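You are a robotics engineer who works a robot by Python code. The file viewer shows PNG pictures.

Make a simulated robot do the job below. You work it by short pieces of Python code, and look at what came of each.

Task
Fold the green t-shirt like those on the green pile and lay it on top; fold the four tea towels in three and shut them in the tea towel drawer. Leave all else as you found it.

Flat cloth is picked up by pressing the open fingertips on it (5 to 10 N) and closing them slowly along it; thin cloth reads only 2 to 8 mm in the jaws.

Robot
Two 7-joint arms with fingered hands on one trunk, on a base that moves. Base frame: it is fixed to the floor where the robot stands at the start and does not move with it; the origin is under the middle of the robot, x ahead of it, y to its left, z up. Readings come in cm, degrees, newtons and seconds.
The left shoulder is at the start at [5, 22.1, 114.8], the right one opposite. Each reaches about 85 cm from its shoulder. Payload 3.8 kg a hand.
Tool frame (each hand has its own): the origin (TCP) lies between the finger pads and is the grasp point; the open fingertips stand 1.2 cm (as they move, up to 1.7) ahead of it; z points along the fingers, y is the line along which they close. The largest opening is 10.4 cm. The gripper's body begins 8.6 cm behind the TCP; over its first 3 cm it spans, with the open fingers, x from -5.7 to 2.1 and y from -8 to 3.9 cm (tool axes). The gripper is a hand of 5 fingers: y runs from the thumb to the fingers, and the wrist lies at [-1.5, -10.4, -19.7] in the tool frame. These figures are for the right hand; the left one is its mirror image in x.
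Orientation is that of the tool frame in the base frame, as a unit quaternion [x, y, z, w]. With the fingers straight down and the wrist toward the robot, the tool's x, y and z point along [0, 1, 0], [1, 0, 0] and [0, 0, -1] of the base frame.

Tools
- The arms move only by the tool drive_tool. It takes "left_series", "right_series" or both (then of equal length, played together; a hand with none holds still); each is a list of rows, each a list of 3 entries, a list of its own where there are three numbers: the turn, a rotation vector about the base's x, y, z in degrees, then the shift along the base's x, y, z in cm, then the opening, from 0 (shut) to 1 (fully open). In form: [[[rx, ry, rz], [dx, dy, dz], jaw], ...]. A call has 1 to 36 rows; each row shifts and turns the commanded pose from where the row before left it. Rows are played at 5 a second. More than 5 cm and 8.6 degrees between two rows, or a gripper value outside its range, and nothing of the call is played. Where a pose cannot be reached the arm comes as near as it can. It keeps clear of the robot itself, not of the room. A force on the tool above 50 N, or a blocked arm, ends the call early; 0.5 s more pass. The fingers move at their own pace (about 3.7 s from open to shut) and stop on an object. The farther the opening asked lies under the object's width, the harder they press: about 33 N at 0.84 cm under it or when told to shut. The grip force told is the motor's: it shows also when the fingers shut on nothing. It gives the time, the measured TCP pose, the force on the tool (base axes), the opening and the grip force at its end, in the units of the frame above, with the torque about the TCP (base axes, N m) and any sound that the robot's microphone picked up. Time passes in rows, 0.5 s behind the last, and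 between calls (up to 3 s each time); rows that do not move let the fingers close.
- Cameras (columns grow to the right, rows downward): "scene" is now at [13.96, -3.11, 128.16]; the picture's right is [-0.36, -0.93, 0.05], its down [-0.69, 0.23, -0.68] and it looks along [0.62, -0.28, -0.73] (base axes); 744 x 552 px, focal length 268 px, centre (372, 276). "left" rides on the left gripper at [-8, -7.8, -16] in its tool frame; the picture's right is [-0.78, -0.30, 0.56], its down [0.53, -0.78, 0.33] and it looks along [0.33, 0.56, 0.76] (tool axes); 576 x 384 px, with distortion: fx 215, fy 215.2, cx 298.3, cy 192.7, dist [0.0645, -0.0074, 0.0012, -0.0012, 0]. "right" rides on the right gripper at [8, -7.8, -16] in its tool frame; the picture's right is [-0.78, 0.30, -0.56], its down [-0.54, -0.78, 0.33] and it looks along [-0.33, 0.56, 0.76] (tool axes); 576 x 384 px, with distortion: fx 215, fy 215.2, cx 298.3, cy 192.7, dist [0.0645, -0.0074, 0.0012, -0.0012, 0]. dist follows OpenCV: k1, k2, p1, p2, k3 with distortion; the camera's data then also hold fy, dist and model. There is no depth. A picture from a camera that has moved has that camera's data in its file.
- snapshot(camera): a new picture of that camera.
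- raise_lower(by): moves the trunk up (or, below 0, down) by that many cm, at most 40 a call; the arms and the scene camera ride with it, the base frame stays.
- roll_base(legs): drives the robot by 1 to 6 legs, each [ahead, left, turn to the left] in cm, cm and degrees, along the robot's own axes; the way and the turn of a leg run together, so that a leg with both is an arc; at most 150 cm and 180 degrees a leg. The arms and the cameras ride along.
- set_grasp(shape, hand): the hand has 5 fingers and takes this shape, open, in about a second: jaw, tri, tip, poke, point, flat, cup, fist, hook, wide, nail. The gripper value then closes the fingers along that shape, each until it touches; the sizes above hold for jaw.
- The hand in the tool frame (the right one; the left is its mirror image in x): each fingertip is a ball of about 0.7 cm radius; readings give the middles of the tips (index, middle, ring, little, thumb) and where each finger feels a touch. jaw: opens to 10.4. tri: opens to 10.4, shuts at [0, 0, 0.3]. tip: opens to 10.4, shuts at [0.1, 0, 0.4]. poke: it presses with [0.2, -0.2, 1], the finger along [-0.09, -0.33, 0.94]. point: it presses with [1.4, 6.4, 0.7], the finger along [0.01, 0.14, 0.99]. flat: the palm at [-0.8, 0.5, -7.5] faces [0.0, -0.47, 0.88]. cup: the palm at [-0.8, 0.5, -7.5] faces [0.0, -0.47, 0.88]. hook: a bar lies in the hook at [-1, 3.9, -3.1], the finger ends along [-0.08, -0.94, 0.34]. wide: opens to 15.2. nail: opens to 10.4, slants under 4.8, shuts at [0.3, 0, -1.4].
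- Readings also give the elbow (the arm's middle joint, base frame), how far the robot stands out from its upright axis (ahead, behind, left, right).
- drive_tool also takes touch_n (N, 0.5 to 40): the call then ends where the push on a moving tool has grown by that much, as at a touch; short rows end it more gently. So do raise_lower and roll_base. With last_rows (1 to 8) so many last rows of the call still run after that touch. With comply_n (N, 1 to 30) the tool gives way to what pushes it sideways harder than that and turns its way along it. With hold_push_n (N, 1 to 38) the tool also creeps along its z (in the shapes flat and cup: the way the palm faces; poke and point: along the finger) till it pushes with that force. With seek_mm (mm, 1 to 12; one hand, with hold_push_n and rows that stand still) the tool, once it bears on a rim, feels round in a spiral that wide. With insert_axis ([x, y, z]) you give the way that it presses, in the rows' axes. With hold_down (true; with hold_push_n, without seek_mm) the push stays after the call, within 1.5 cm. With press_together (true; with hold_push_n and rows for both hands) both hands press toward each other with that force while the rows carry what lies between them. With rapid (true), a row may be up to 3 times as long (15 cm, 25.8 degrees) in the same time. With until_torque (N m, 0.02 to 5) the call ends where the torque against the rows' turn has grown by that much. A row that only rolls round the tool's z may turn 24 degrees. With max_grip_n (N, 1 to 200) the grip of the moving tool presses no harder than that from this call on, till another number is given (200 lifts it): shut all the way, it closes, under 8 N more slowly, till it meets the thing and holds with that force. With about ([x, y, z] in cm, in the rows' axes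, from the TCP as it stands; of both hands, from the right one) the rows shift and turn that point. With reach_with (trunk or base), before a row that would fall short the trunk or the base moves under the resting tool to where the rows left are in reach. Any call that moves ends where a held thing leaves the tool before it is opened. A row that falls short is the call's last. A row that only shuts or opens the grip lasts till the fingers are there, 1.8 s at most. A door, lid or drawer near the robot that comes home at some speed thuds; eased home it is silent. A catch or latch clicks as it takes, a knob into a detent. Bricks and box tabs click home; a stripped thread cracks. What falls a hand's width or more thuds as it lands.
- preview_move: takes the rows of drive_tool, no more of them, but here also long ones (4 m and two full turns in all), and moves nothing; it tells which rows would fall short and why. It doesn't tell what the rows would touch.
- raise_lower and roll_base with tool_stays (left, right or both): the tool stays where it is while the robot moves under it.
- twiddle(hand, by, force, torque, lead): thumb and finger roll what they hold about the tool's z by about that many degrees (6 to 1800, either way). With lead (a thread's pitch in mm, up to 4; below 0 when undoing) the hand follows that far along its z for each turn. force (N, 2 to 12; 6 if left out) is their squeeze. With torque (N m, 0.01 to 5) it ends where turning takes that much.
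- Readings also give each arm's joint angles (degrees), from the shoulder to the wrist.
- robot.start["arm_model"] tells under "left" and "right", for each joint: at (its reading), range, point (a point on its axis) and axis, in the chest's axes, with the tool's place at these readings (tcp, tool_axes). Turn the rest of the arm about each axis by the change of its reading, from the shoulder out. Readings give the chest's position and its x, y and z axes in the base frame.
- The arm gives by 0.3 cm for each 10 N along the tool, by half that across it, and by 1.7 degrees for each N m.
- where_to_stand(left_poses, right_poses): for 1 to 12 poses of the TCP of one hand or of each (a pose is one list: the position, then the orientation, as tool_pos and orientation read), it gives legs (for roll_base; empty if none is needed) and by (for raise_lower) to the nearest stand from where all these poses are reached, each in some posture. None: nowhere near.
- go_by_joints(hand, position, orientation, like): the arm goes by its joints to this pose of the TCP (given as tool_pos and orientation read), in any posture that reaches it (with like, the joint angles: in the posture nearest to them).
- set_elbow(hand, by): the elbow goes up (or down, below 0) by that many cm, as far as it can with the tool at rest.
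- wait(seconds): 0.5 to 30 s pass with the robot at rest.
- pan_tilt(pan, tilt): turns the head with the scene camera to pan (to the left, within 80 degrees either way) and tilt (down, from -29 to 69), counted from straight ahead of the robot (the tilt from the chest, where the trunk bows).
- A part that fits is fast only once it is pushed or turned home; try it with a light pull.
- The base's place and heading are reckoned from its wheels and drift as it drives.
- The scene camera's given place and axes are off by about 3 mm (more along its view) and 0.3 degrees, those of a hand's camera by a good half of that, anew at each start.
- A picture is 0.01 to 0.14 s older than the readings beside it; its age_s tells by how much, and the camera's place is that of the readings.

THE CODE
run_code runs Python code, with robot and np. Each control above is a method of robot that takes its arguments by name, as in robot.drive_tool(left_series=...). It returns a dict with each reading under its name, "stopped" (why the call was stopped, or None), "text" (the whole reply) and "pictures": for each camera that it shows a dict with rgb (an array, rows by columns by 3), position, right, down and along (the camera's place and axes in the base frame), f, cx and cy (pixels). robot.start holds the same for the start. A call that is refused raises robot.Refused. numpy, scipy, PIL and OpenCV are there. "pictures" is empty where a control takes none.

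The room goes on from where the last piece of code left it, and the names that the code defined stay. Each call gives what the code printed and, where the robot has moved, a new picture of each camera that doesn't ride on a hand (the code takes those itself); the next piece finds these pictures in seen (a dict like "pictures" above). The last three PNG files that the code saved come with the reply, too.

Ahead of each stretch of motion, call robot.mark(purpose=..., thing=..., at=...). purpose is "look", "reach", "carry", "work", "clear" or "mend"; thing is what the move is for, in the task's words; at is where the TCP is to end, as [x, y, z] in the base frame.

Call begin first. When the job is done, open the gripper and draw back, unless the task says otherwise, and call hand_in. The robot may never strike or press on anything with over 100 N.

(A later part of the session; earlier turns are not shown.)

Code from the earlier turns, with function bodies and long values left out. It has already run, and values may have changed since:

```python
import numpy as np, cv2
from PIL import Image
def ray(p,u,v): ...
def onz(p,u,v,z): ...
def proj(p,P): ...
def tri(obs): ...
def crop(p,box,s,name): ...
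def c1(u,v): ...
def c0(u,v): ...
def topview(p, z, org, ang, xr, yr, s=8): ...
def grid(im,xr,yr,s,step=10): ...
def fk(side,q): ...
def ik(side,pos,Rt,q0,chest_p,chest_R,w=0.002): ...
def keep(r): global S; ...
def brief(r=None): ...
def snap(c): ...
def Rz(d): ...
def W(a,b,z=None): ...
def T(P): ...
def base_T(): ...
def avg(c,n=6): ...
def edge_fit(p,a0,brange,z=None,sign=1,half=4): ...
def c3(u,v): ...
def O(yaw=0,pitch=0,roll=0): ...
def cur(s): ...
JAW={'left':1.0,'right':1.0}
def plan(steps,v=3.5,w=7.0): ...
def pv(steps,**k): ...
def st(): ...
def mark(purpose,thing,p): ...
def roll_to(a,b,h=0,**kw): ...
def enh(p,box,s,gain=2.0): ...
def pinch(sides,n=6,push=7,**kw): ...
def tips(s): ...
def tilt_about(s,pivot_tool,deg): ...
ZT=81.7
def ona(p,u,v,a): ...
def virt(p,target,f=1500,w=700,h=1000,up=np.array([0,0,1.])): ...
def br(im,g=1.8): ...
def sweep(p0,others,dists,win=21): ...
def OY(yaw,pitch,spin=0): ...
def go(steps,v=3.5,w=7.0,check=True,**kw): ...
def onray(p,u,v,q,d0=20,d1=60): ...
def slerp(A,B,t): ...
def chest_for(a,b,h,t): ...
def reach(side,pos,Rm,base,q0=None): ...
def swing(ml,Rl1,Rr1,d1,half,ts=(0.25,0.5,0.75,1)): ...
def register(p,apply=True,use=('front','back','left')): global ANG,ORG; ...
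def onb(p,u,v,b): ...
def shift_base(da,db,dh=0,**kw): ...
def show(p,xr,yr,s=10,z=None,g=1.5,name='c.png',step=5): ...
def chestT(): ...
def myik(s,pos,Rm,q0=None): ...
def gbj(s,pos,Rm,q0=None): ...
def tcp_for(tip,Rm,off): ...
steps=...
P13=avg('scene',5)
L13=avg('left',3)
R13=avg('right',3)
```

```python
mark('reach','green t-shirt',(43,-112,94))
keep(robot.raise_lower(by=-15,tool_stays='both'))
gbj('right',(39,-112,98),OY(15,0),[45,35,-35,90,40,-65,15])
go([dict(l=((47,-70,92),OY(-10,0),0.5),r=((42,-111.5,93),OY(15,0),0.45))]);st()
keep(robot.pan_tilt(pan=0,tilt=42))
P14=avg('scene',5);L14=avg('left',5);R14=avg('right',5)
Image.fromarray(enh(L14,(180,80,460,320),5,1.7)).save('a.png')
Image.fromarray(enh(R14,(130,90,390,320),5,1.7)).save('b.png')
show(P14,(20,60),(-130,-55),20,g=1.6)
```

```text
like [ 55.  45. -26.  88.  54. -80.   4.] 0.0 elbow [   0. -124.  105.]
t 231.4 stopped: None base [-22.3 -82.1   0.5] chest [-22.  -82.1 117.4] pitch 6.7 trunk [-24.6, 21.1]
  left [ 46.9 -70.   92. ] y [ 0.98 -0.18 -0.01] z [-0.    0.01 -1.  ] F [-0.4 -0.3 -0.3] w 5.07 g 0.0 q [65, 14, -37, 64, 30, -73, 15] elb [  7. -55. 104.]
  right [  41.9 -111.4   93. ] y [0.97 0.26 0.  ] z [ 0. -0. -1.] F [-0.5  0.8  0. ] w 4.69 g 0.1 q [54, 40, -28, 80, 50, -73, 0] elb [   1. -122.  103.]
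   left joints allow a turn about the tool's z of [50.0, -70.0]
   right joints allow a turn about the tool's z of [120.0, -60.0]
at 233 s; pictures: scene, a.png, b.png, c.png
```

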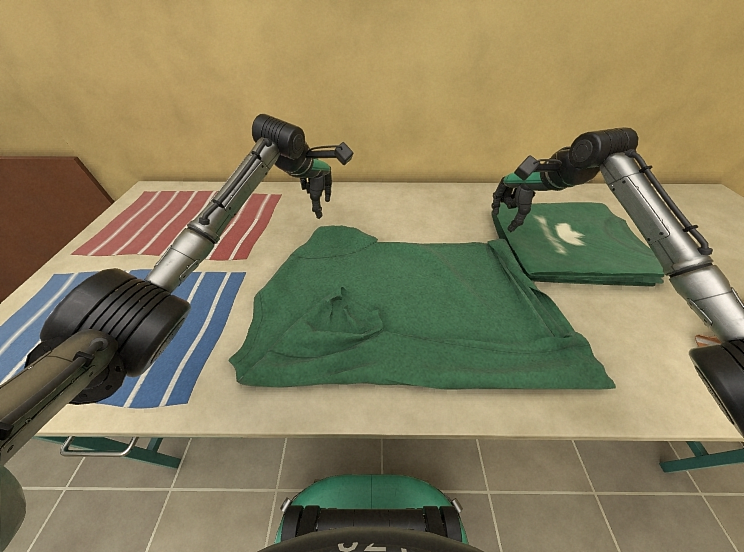

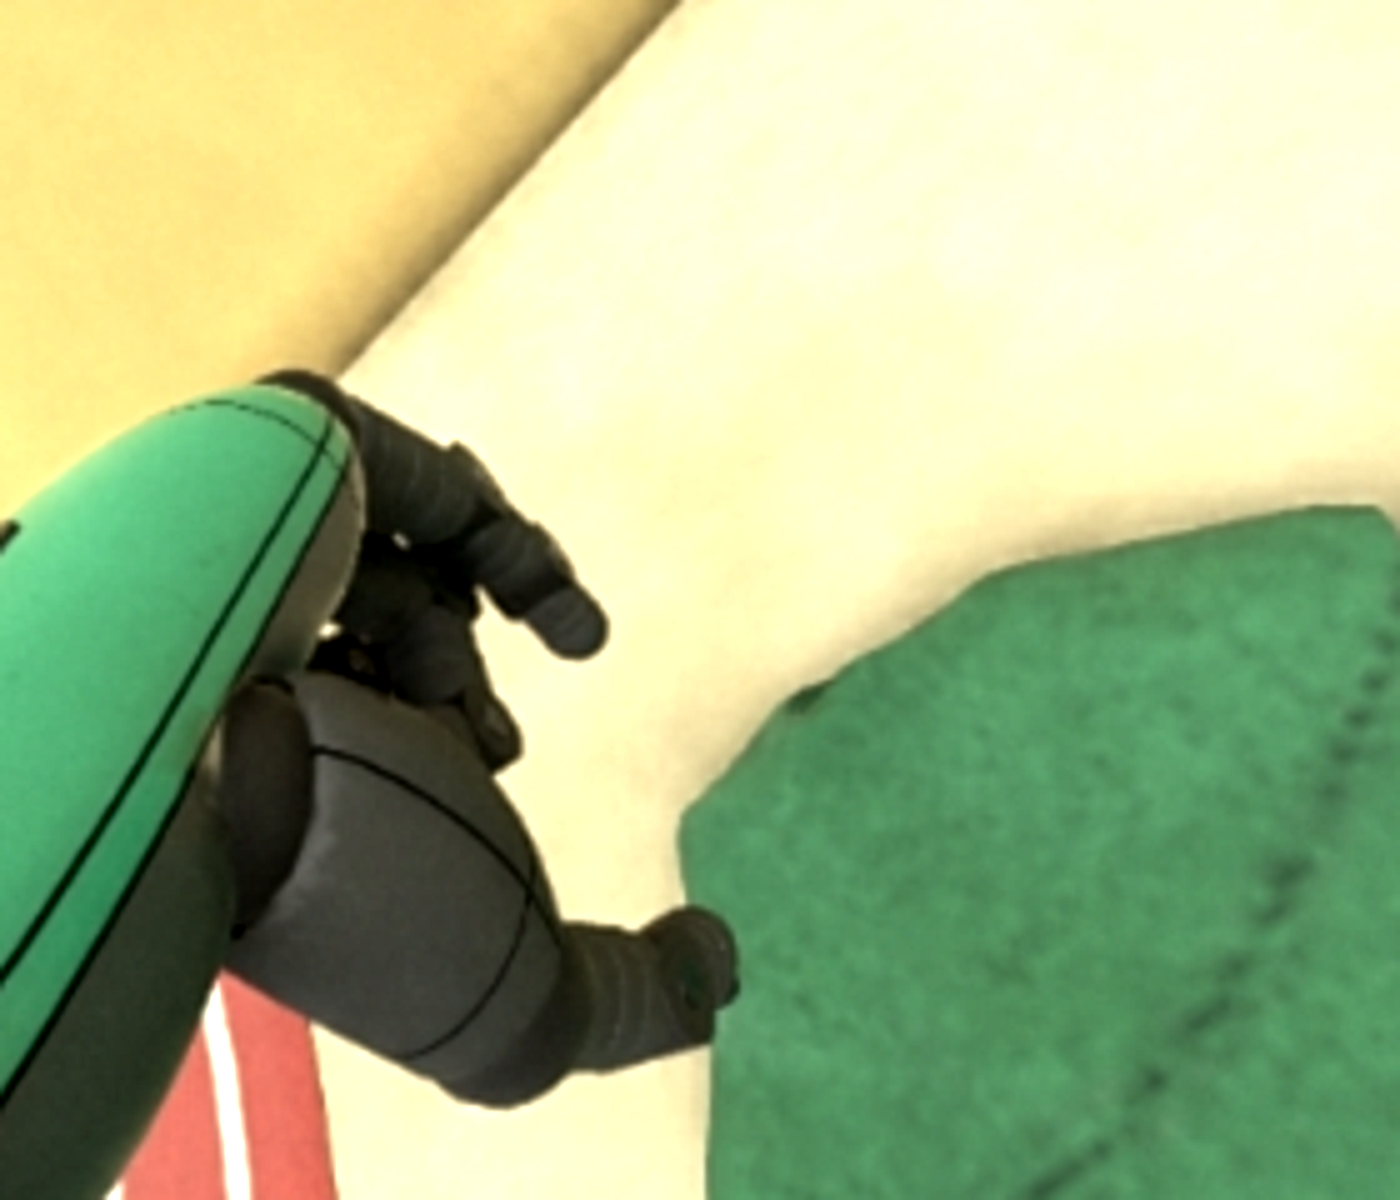

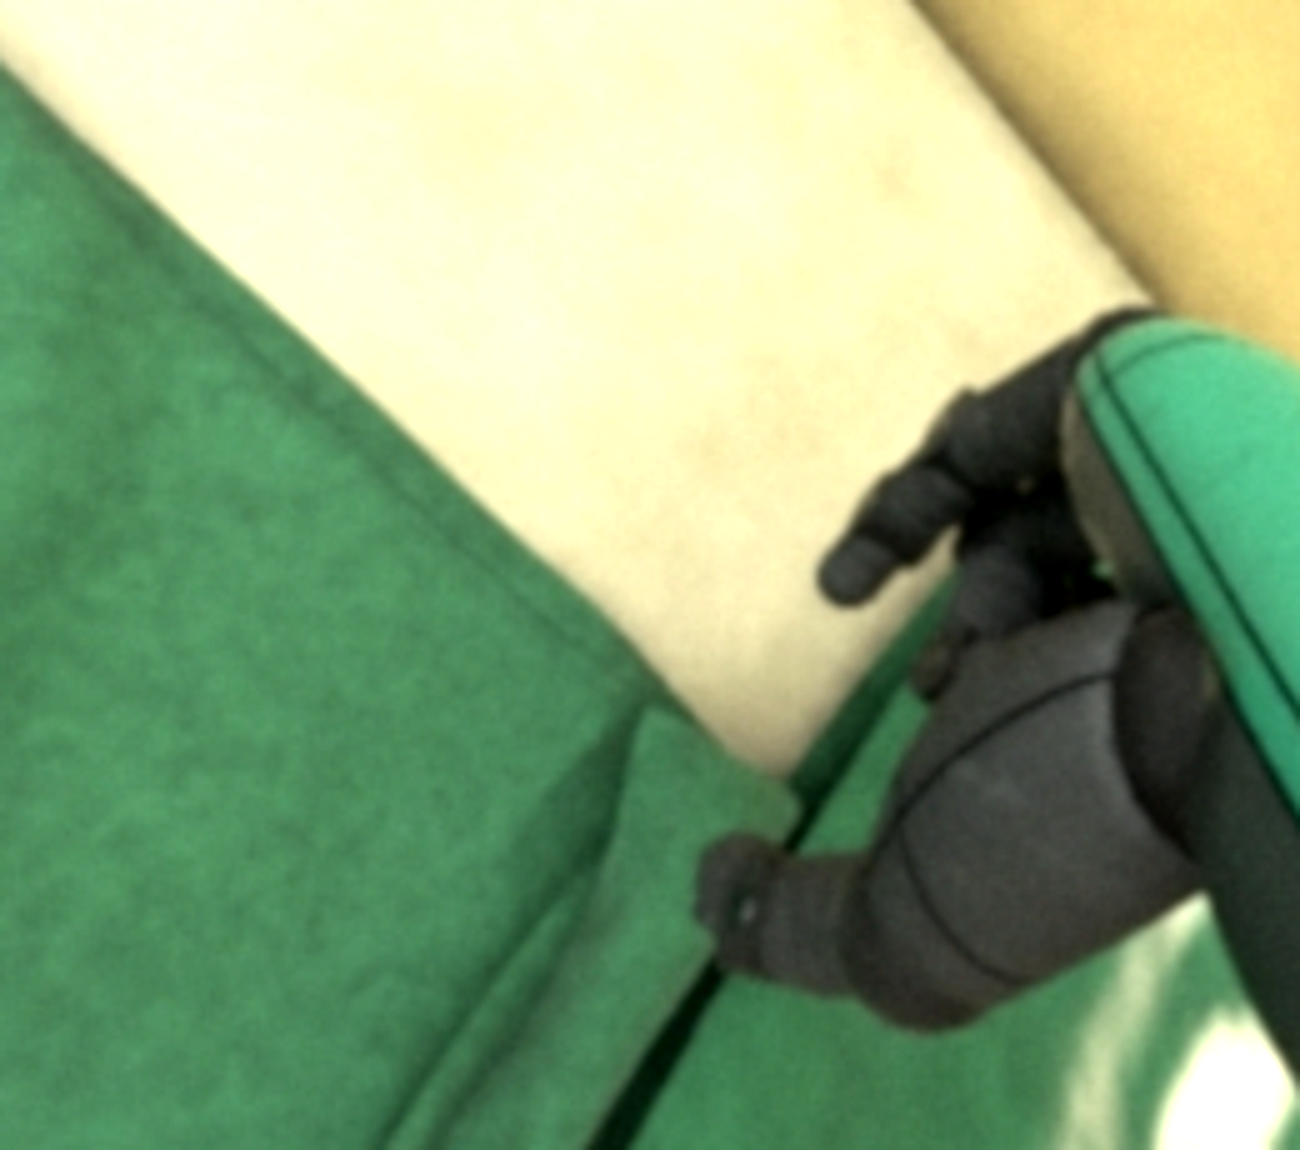

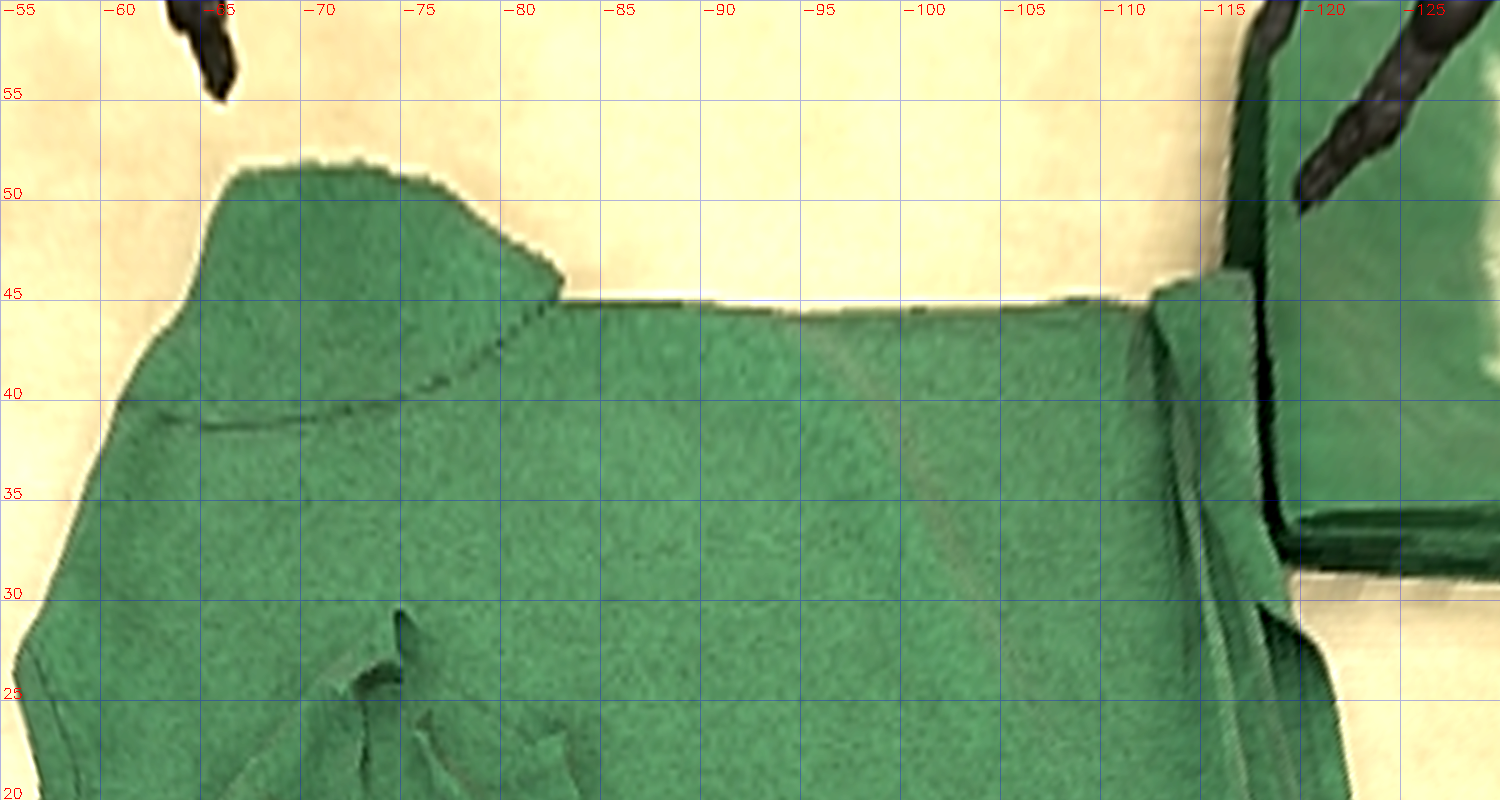

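```python
def tv(p,a,b,z=None): return tuple(proj(p,W(a,b,ZT+0.4 if z is None else z))[0])
for nm,a,b in [('corner',(45.35,-112.6),(650,708)),('right end',(46.5,-117.5),(797,800))]:
    X,res=tri([(P14,*tv(P14,*a)),(R14,130+b[0]/5,90+b[1]/5)]);print(nm,T(X).round(1),np.round(res,2))
for uv in [(200,190),(600,610),(790,775),(650,708)]: print('R',uv,T(onz(R14,130+uv[0]/5,90+uv[1]/5,82.1)).round(1),T(onz(R14,130+uv[0]/5,90+uv[1]/5,83.2)).round(1))
for uv in [(682,825),(810,695),(990,572),(1375,508)]: print('L',uv,T(onz(L14,180+uv[0]/5,80+uv[1]/5,82.1)).round(1),T(onz(L14,180+uv[0]/5,80+uv[1]/5,83.2)).round(1))
X,res=tri([(P14,*tv(P14,51.3,-66.7)),(L14,180+682/5,80+825/5)]);print(T(X).round(1),res)
```

```text
corner [  44.  -111.4   83.5] [0.43 0.43]
right end [  45.3 -116.2   83.3] [0.41 0.41]
R (200, 190) [ 46.6 -94.3  82.1] [ 46.  -94.7  83.2]
R (600, 610) [  45.9 -108.5   82.1] [  45.4 -108.4   83.2]
R (790, 775) [  46.4 -115.7   82.1] [  45.9 -115.3   83.2]
R (650, 708) [  44.9 -111.3   82.1] [  44.4 -111.1   83.2]
L (682, 825) [ 49.8 -66.6  82.1] [ 49.3 -67.   83.2]
L (810, 695) [ 50.3 -71.5  82.1] [ 49.8 -71.7  83.2]
L (990, 572) [ 49.7 -77.   82.1] [ 49.2 -76.9  83.2]
L (1375, 508) [ 45.6 -83.2  82.1] [ 45.2 -82.9  83.2]
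[ 48.9 -67.3  84. ] [0.0066093953683997045, 0.006609395368414346]
at 233 s; pictures: none, as the robot has not moved
```

```python
st()
P=snap('scene'); L=snap('left'); R_=snap('right')
from PIL import Image
Image.fromarray(P['rgb']).resize((1488,1104),Image.LANCZOS).save('a.png')
show(P,(-5,70),(-160,-45),10,name='c.png')
im=np.concatenate([L['rgb'],R_['rgb']],1)
Image.fromarray(im).resize((1728,576),Image.LANCZOS).save('b.png')
```

```text
t 232.6 stopped: None base [-22.3 -82.1   0.5] chest [-21.9 -82.2 117.4] pitch 6.7 trunk [-24.6, 21.1]
  left [ 46.9 -69.9  92. ] y [ 0.98 -0.18 -0.  ] z [-0.    0.01 -1.  ] F [-0.   0.1 -0.5] w 5.07 g 0.1 q [65, 14, -37, 64, 30, -73, 16] elb [  7. -55. 104.]
  right [  42.  -111.5   93. ] y [0.97 0.26 0.  ] z [ 0. -0. -1.] F [-0.3  0.7 -0.1] w 4.69 g 0.0 q [54, 40, -28, 80, 50, -73, 0] elb [   1. -122.  103.]
at 233 s; pictures: a.png, c.png, b.png
```

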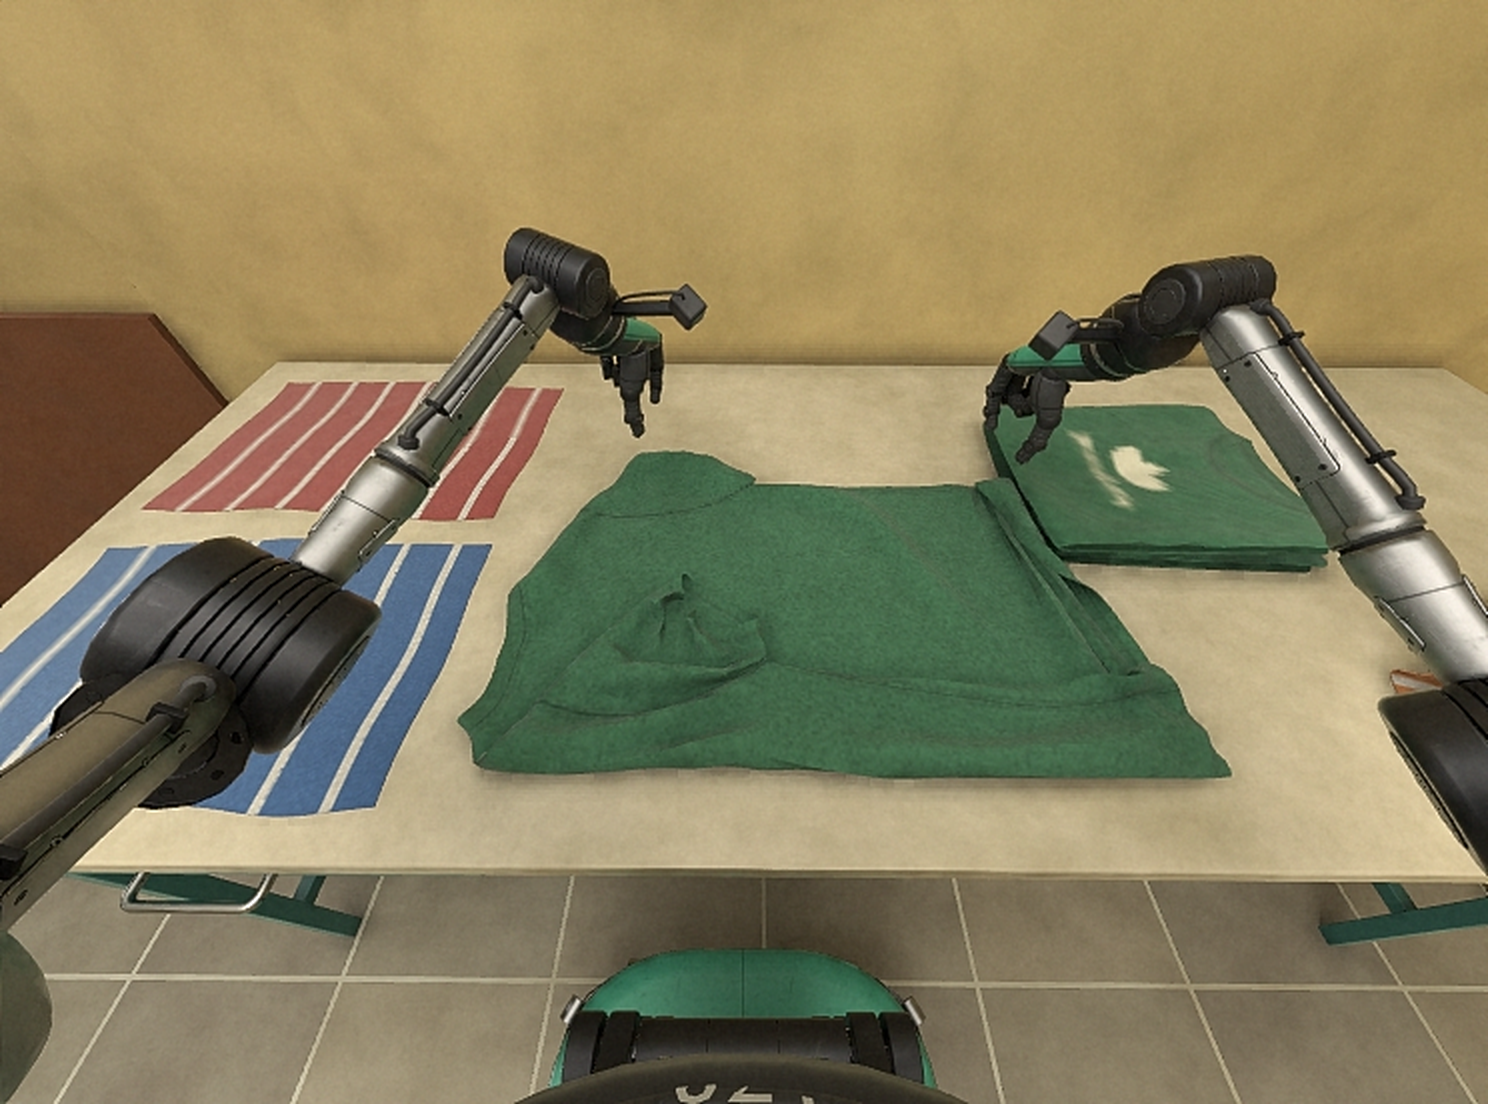

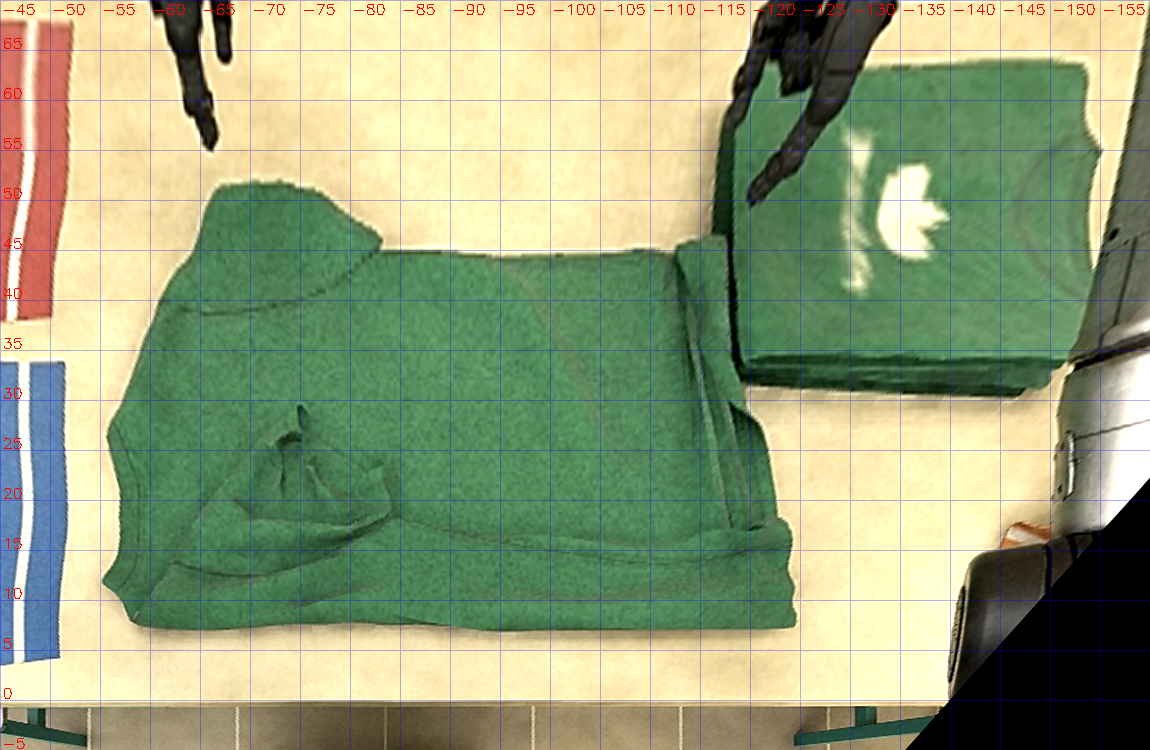

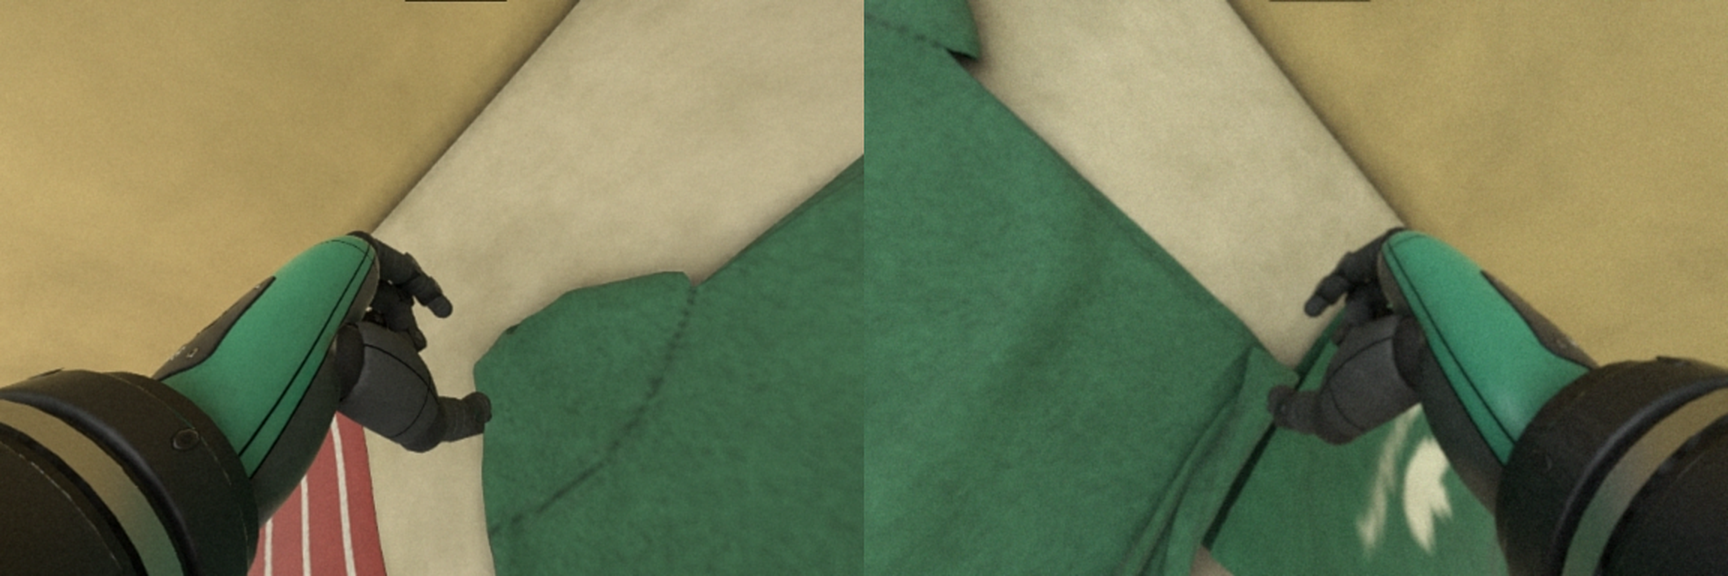

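```python
print(JAW)
print(tips('left'),tips('right'))
print([k for k in S])
```

```text
{'left': 0.5, 'right': 0.45}
[[ 50.18202278 -70.5158535   91.61212757]
 [ 46.6621351  -69.01850362  96.61693866]
 [ 46.7845488  -67.32011638  97.57891354]
 [ 46.8609238  -66.1593998   98.15710371]
 [ 43.65863503 -69.33240334  91.68800833]] [[  45.06909565 -110.70934058   92.59237432]
 [  41.97510624 -112.30987071   97.83268279]
 [  41.97940844 -113.98066581   98.63842793]
 [  42.13258527 -115.11646739   99.25307549]
 [  38.87158834 -112.19270075   92.7768893 ]]
['stopped', 'text', 'time_s', 'left_tool_pos', 'left_orientation', 'left_contact_force', 'left_ft_torque', 'left_width', 'left_grip_force', 'left_shape', 'left_fingertips', 'left_joint angles', 'left_elbow', 'right_tool_pos', 'right_orientation', 'right_contact_force', 'right_ft_torque', 'right_width', 'right_grip_force', 'right_shape', 'right_fingertips', 'right_joint angles', 'right_elbow', 'trunk travel left (down, up)', 'robot x, y, heading', 'stands out', 'chest position', 'chest axes', 'head pan, tilt', 'pictures']
at 233 s; pictures: none, as the robot has not moved
```

```python
P=avg('scene');R_=avg('right');L=avg('left')
a=enh(P,(460,220,560,320),8,2.0); b=enh(R_,(190,190,330,330),800/140,2.4)
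Image.fromarray(np.concatenate([a,b],1)).save('a.png')
a=enh(P,(280,200,400,280),7,2.0); b=enh(L,(280,160,490,300),4,2.4)
Image.fromarray(np.concatenate([a,b],1)).save('b.png')
b0=base_T()
for tr in (0,-4,-6,-8):
    print(tr,reach('left',np.array([49,-71,82.8]),OY(-10,0),(b0[0],b0[1],b0[2],tr)),reach('right',np.array([43.5,-112.5,83.3]),OY(45,0),(b0[0],b0[1],b0[2],tr)))
    print('   ',reach('left',np.array([20,-71,86]),OY(-10,0),(b0[0],b0[1],b0[2],tr)),reach('right',np.array([25,-119,85]),OY(25,0),(b0[0],b0[1],b0[2],tr)))
```

```text
0 ([65, 10, -40, 52, 29, -61, 15], np.float64(0.0), [8.0, -57.0, 101.0], [39.0, -68.0, 103.0]) ([59, 31, -23, 53, 65, -73, -49], np.float64(0.0), [4.0, -118.0, 101.0], [37.0, -121.0, 103.0])
    ([30, 41, -39, 134, 23, -89, 45], np.float64(0.0), [-7.0, -42.0, 94.0], [10.0, -68.0, 106.0]) ([31, 91, -40, 110, 88, -37, -6], np.float64(0.0), [-14.0, -133.0, 114.0], [16.0, -125.0, 105.0])
-4 ([65, 10, -40, 52, 29, -61, 15], np.float64(0.0), [8.0, -57.0, 101.0], [39.0, -68.0, 103.0]) ([59, 31, -23, 53, 65, -73, -49], np.float64(0.0), [4.0, -118.0, 101.0], [37.0, -121.0, 103.0])
    ([30, 41, -39, 134, 23, -89, 45], np.float64(0.0), [-7.0, -42.0, 94.0], [10.0, -68.0, 106.0]) ([31, 91, -40, 110, 88, -37, -6], np.float64(0.0), [-14.0, -133.0, 114.0], [16.0, -125.0, 105.0])
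-6 ([65, 10, -40, 52, 29, -61, 15], np.float64(0.0), [8.0, -57.0, 101.0], [39.0, -68.0, 103.0]) ([59, 31, -23, 53, 65, -73, -49], np.float64(0.0), [4.0, -118.0, 101.0], [37.0, -121.0, 103.0])
    ([30, 41, -39, 134, 23, -89, 45], np.float64(0.0), [-7.0, -42.0, 94.0], [10.0, -68.0, 106.0]) ([31, 91, -40, 110, 88, -37, -6], np.float64(0.0), [-14.0, -133.0, 114.0], [16.0, -125.0, 105.0])
-8 ([65, 10, -40, 52, 29, -61, 15], np.float64(0.0), [8.0, -57.0, 101.0], [39.0, -68.0, 103.0]) ([59, 31, -23, 53, 65, -73, -49], np.float64(0.0), [4.0, -118.0, 101.0], [37.0, -121.0, 103.0])
    ([30, 41, -39, 134, 23, -89, 45], np.float64(0.0), [-7.0, -42.0, 94.0], [10.0, -68.0, 106.0]) ([31, 91, -40, 110, 88, -37, -6], np.float64(0.0), [-14.0, -133.0, 114.0], [16.0, -125.0, 105.0])
at 233 s; pictures: a.png, b.png
```

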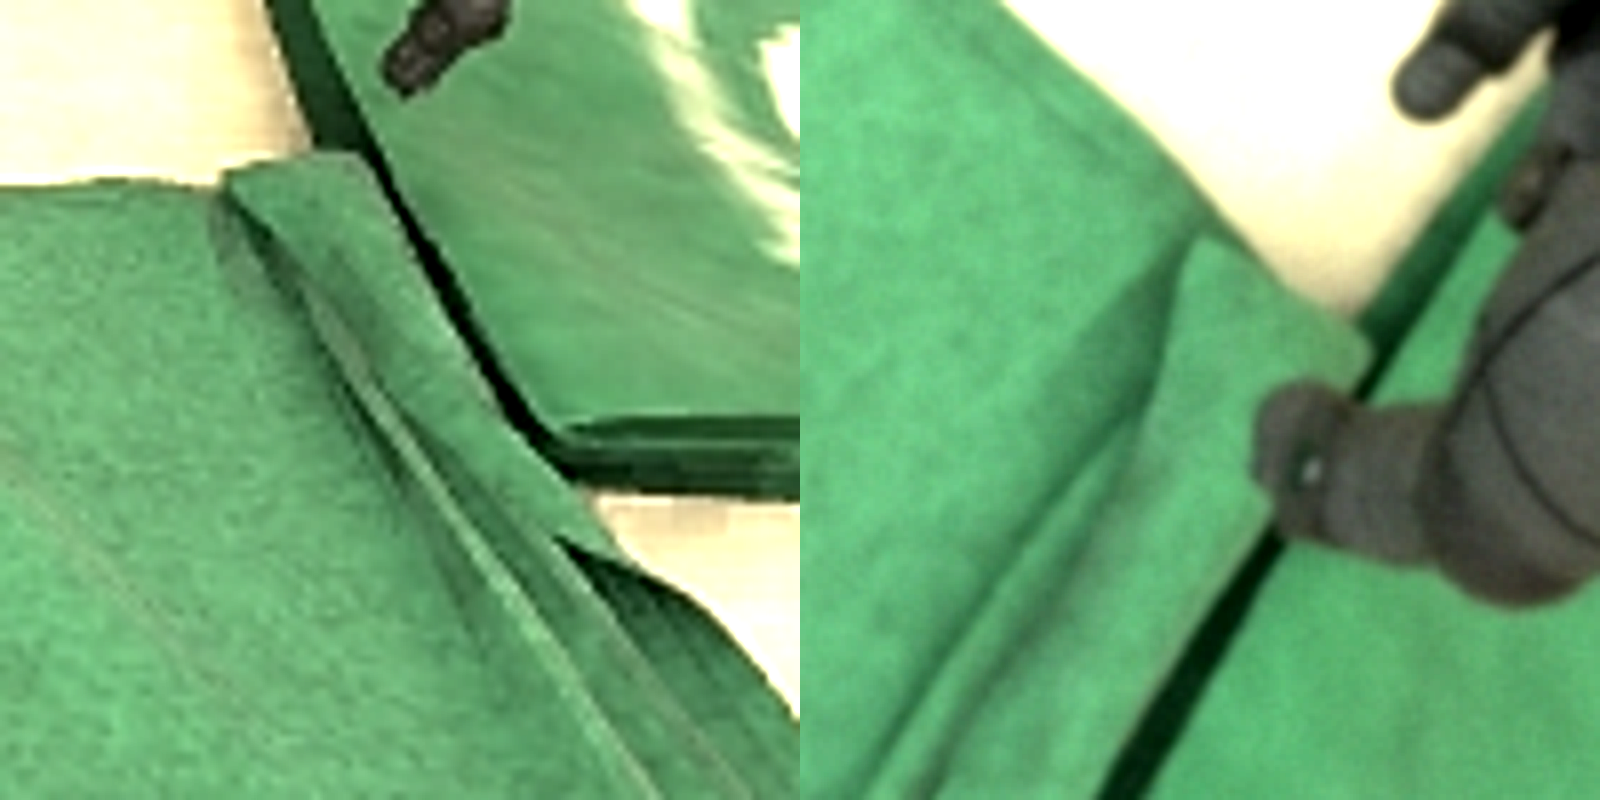

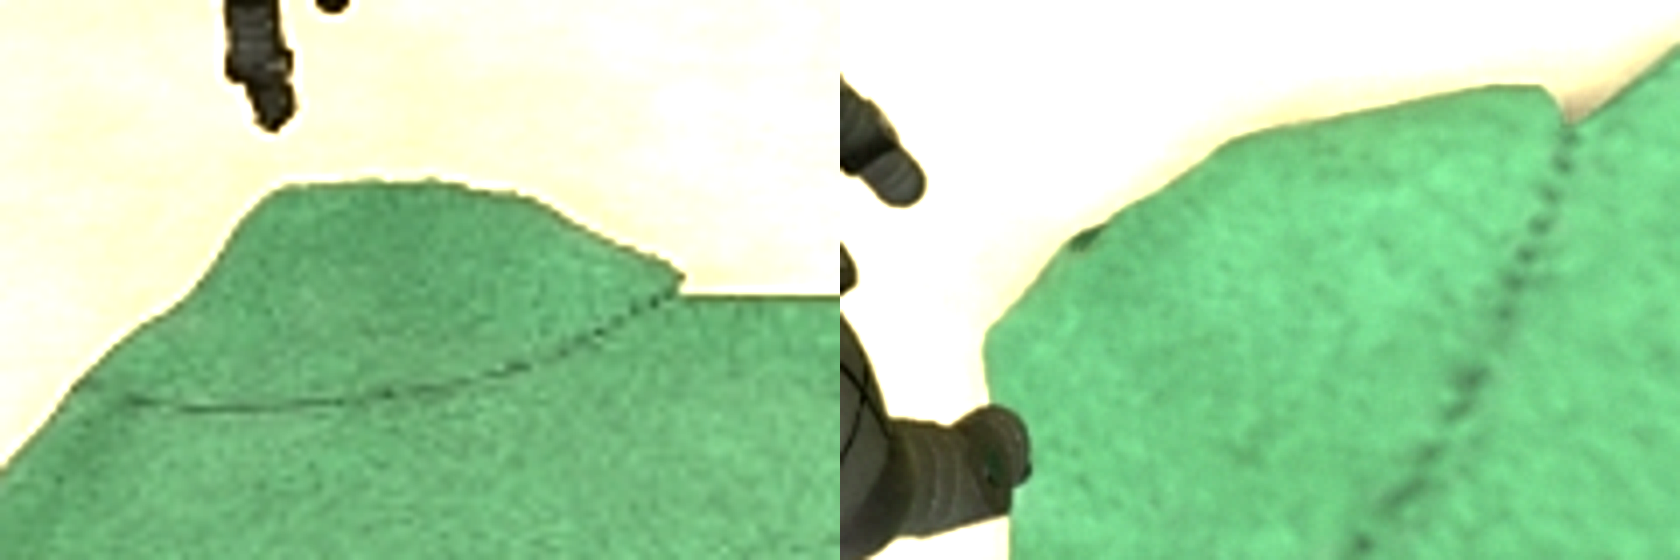

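```python
mark('reach','green t-shirt',(48.8,-71,83.3))
keep(robot.raise_lower(by=-3))
r=go([dict(l=(np.array([48.8,-71,86.5]),OY(-5,0),0.55),r=(np.array([43.7,-112.0,87]),OY(40,0),0.45)),
      dict(l=(np.array([48.8,-71,84.3]),None,None),r=(np.array([43.7,-112.0,84.6]),None,None),v=1.2)])
st(); print(tips('left').round(1),tips('right').round(1))
L=avg('left',3);R_=avg('right',3);P=avg('scene',3)
Image.fromarray(np.concatenate([enh(L,(220,130,420,300),4,2.2),enh(R_,(170,130,370,300),4,2.2)],1)).save('b.png')
Image.fromarray(enh(P,(260,160,580,330),5,1.8)).save('a.png')
```

```text
t 235.2 stopped: None base [-22.3 -82.1   0.5] chest [-20.9 -82.2 114.3] pitch 8.7 trunk [-21.6, 24.1]
  left [ 49.  -71.   84.1] y [ 1.   -0.09  0.  ] z [ 0.   -0.01 -1.  ] F [-0.   0.1 -0.3] w 5.54 g 0.2 q [63, 7, -30, 57, 19, -68, 17] elb [  8. -58.  99.]
  right [  43.8 -111.9   84.4] y [ 0.77  0.64 -0.  ] z [-0.  0. -1.] F [-0.7  1.   0.7] w 4.7 g 0.1 q [58, 32, -22, 60, 61, -74, -40] elb [   4. -118.   99.]
   left joints allow a turn about the tool's z of [50.0, -50.0]
   right joints allow a turn about the tool's z of [140.0, -30.0]
[[ 52.6 -71.4  83.7]
 [ 48.6 -70.1  88.7]
 [ 48.6 -68.4  89.7]
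 [ 48.6 -67.2  90.2]
 [ 45.4 -70.7  83.8]] [[  46.3 -109.9   84. ]
 [  44.2 -112.7   89.3]
 [  44.9 -114.2   90.1]
 [  45.5 -115.2   90.7]
 [  41.4 -113.9   84.2]]
at 235 s; pictures: scene, b.png, a.png
```

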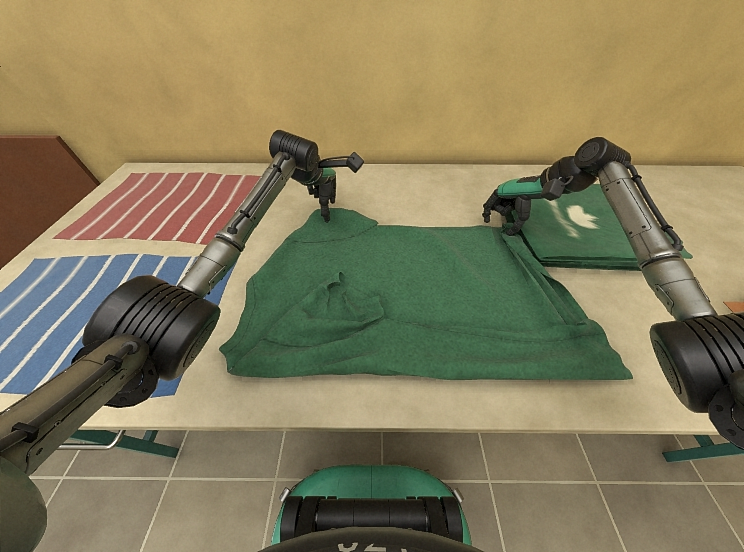

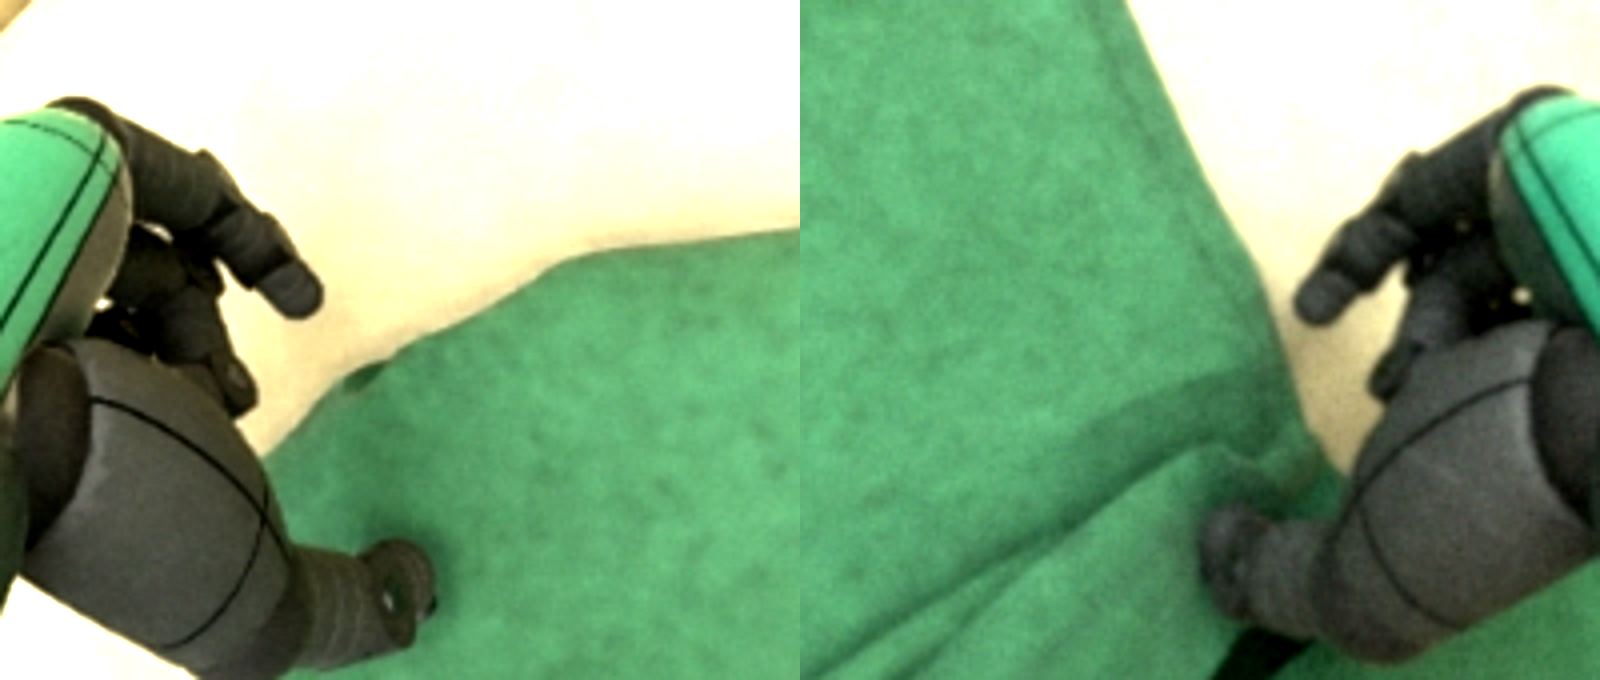

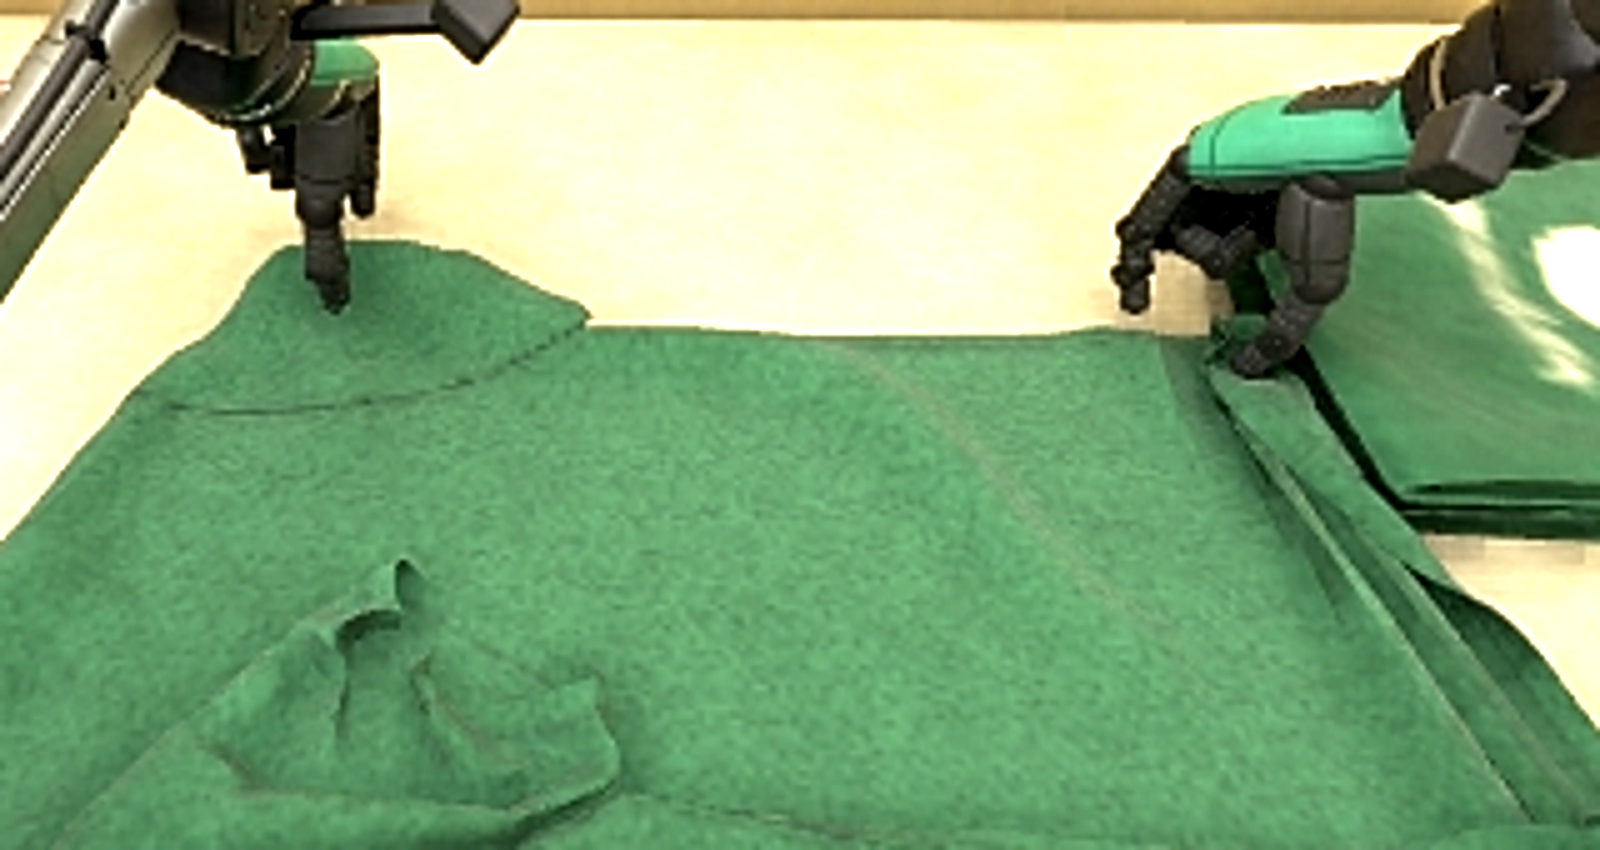

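```python
mark('reach','green t-shirt',(49,-71,83.2))
r=go([dict(l=(np.array([48.9,-71,83.6]),None,None),r=(np.array([43.5,-112.3,83.9]),None,None),n=1)])
print(S['left_contact_force'],S['right_contact_force'])
r=pinch(['left','right'],n=6,push=6)
st(); print(S['text'][:1500])
L=avg('left',3);R_=avg('right',3);P=avg('scene',3)
Image.fromarray(np.concatenate([enh(L,(220,130,420,300),4,2.2),enh(R_,(170,130,370,300),4,2.2)],1)).save('b.png')
Image.fromarray(enh(P,(260,160,580,330),5,1.8)).save('a.png')
```

```text
[0.2, -0.1, -0.3] [0.5, 1.7, 2.6]
t 237.6 stopped: stopped in row 2 (right hand): the held thing left the tool; the commanded pose is now the measured one base [-22.3 -82.1   0.5] chest [-20.9 -82.1 114.3] pitch 8.7 trunk [-21.6, 24.0]
  left [ 48.9 -71.   83. ] y [ 1.   -0.08  0.  ] z [ 0.   -0.01 -1.  ] F [ 0.1 -0.2  0. ] w 3.79 g 0.1 q [62, 6, -31, 56, 18, -67, 17] elb [  8. -58.  98.]
  right [  43.5 -112.2   83.7] y [ 0.77  0.64 -0.  ] z [-0. -0. -1.] F [0.7 2.7 3.8] w 3.32 g 0.1 q [57, 32, -21, 60, 61, -73, -40] elb [   4. -119.   99.]
   left_mean force [0.12, 0.08, -0.29]
   right_mean force [-0.8, 0.51, 1.73]
   left joints allow a turn about the tool's z of [50.0, -50.0]
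   right joints allow a turn about the tool's z of [140.0, -30.0]
   stopped in row 2 (right hand) the held thing left the tool; the commanded pose is now the measured one
time_s: 237.6
left_tool_pos: [107.59, -86.3, 83.05]
left_orientation: [0.769, 0.639, -0.003, 0.003]
left_contact_force: [0.1, -0.2, 0.0]
left_mean force: [0.12, 0.08, -0.29]
left_ft_torque: [0.0, -0.03, 0.0]
left_width: 3.79
left_grip_force: 0.1
left_shape: tip
left_fingertips: [[0.02, 2.55, 0.48], [0.88, -0.45, -4.63], [2.58, -0.63, -5.58], [3.62, -0.85, -6.11], [-0.01, -2.7, 0.32]]
left_joint angles: [61.9, 6.5, -30.6, 56.3, 18.3, -66.7, 17.4]
left_elbow: [67.9, -69.3, 98.31]
right_tool_pos: [98.13, -126.81, 83.67]
right_orientation: [0.468, 0.884, -0.001, 0.0]
right_contact_force: [1.0, 2.6, 3.8]
right_mean force: [-0.8, 0.51, 1.73]
right_ft_torque: [-0.08, 0.01, -0.09]
right_width: 3.32
right_grip_force: 0.1
right_shape: tip
right_fingertips: [[0.1, 2.35, 0.46], [-0.8, -0.43, -4.71], [-2.44, -0.67, -5.63], [-3.71, -0.79, -6.14], [-0.02, -2.64, 0.33]]
right_joint angles: [56.9, 32.1, -21.4, 60.2, 61.4, -73.2, -40.3]
right_elbow: [58.1, -129.31, 98.9]
left joints allow a turn about the tool's z of: [50.0, -50.0]
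right joints allow a turn about the tool's z of: [140.0, -30.0]
trunk travel left (down, up): [-21.6, 24.0]
robot x, y, heading: [35.68, -90.29, -5.2]
stands out: [76.0, 35.0, 32.0, 43.0]
chest position: [36.98, -90.4, 114.29]
chest axes: [[0.9842, -0.0914, -0.1517], [0.0924, 0.9957, -0.0005], [0.1511, -0.0135, 0.9884]]
head pan, tilt: [0.1, 42.1]
stopped in row 2 (right hand): the held thing left the tool; the commanded pose is now the measured one
at 238 s; pictures: scene, b.png, a.png
```

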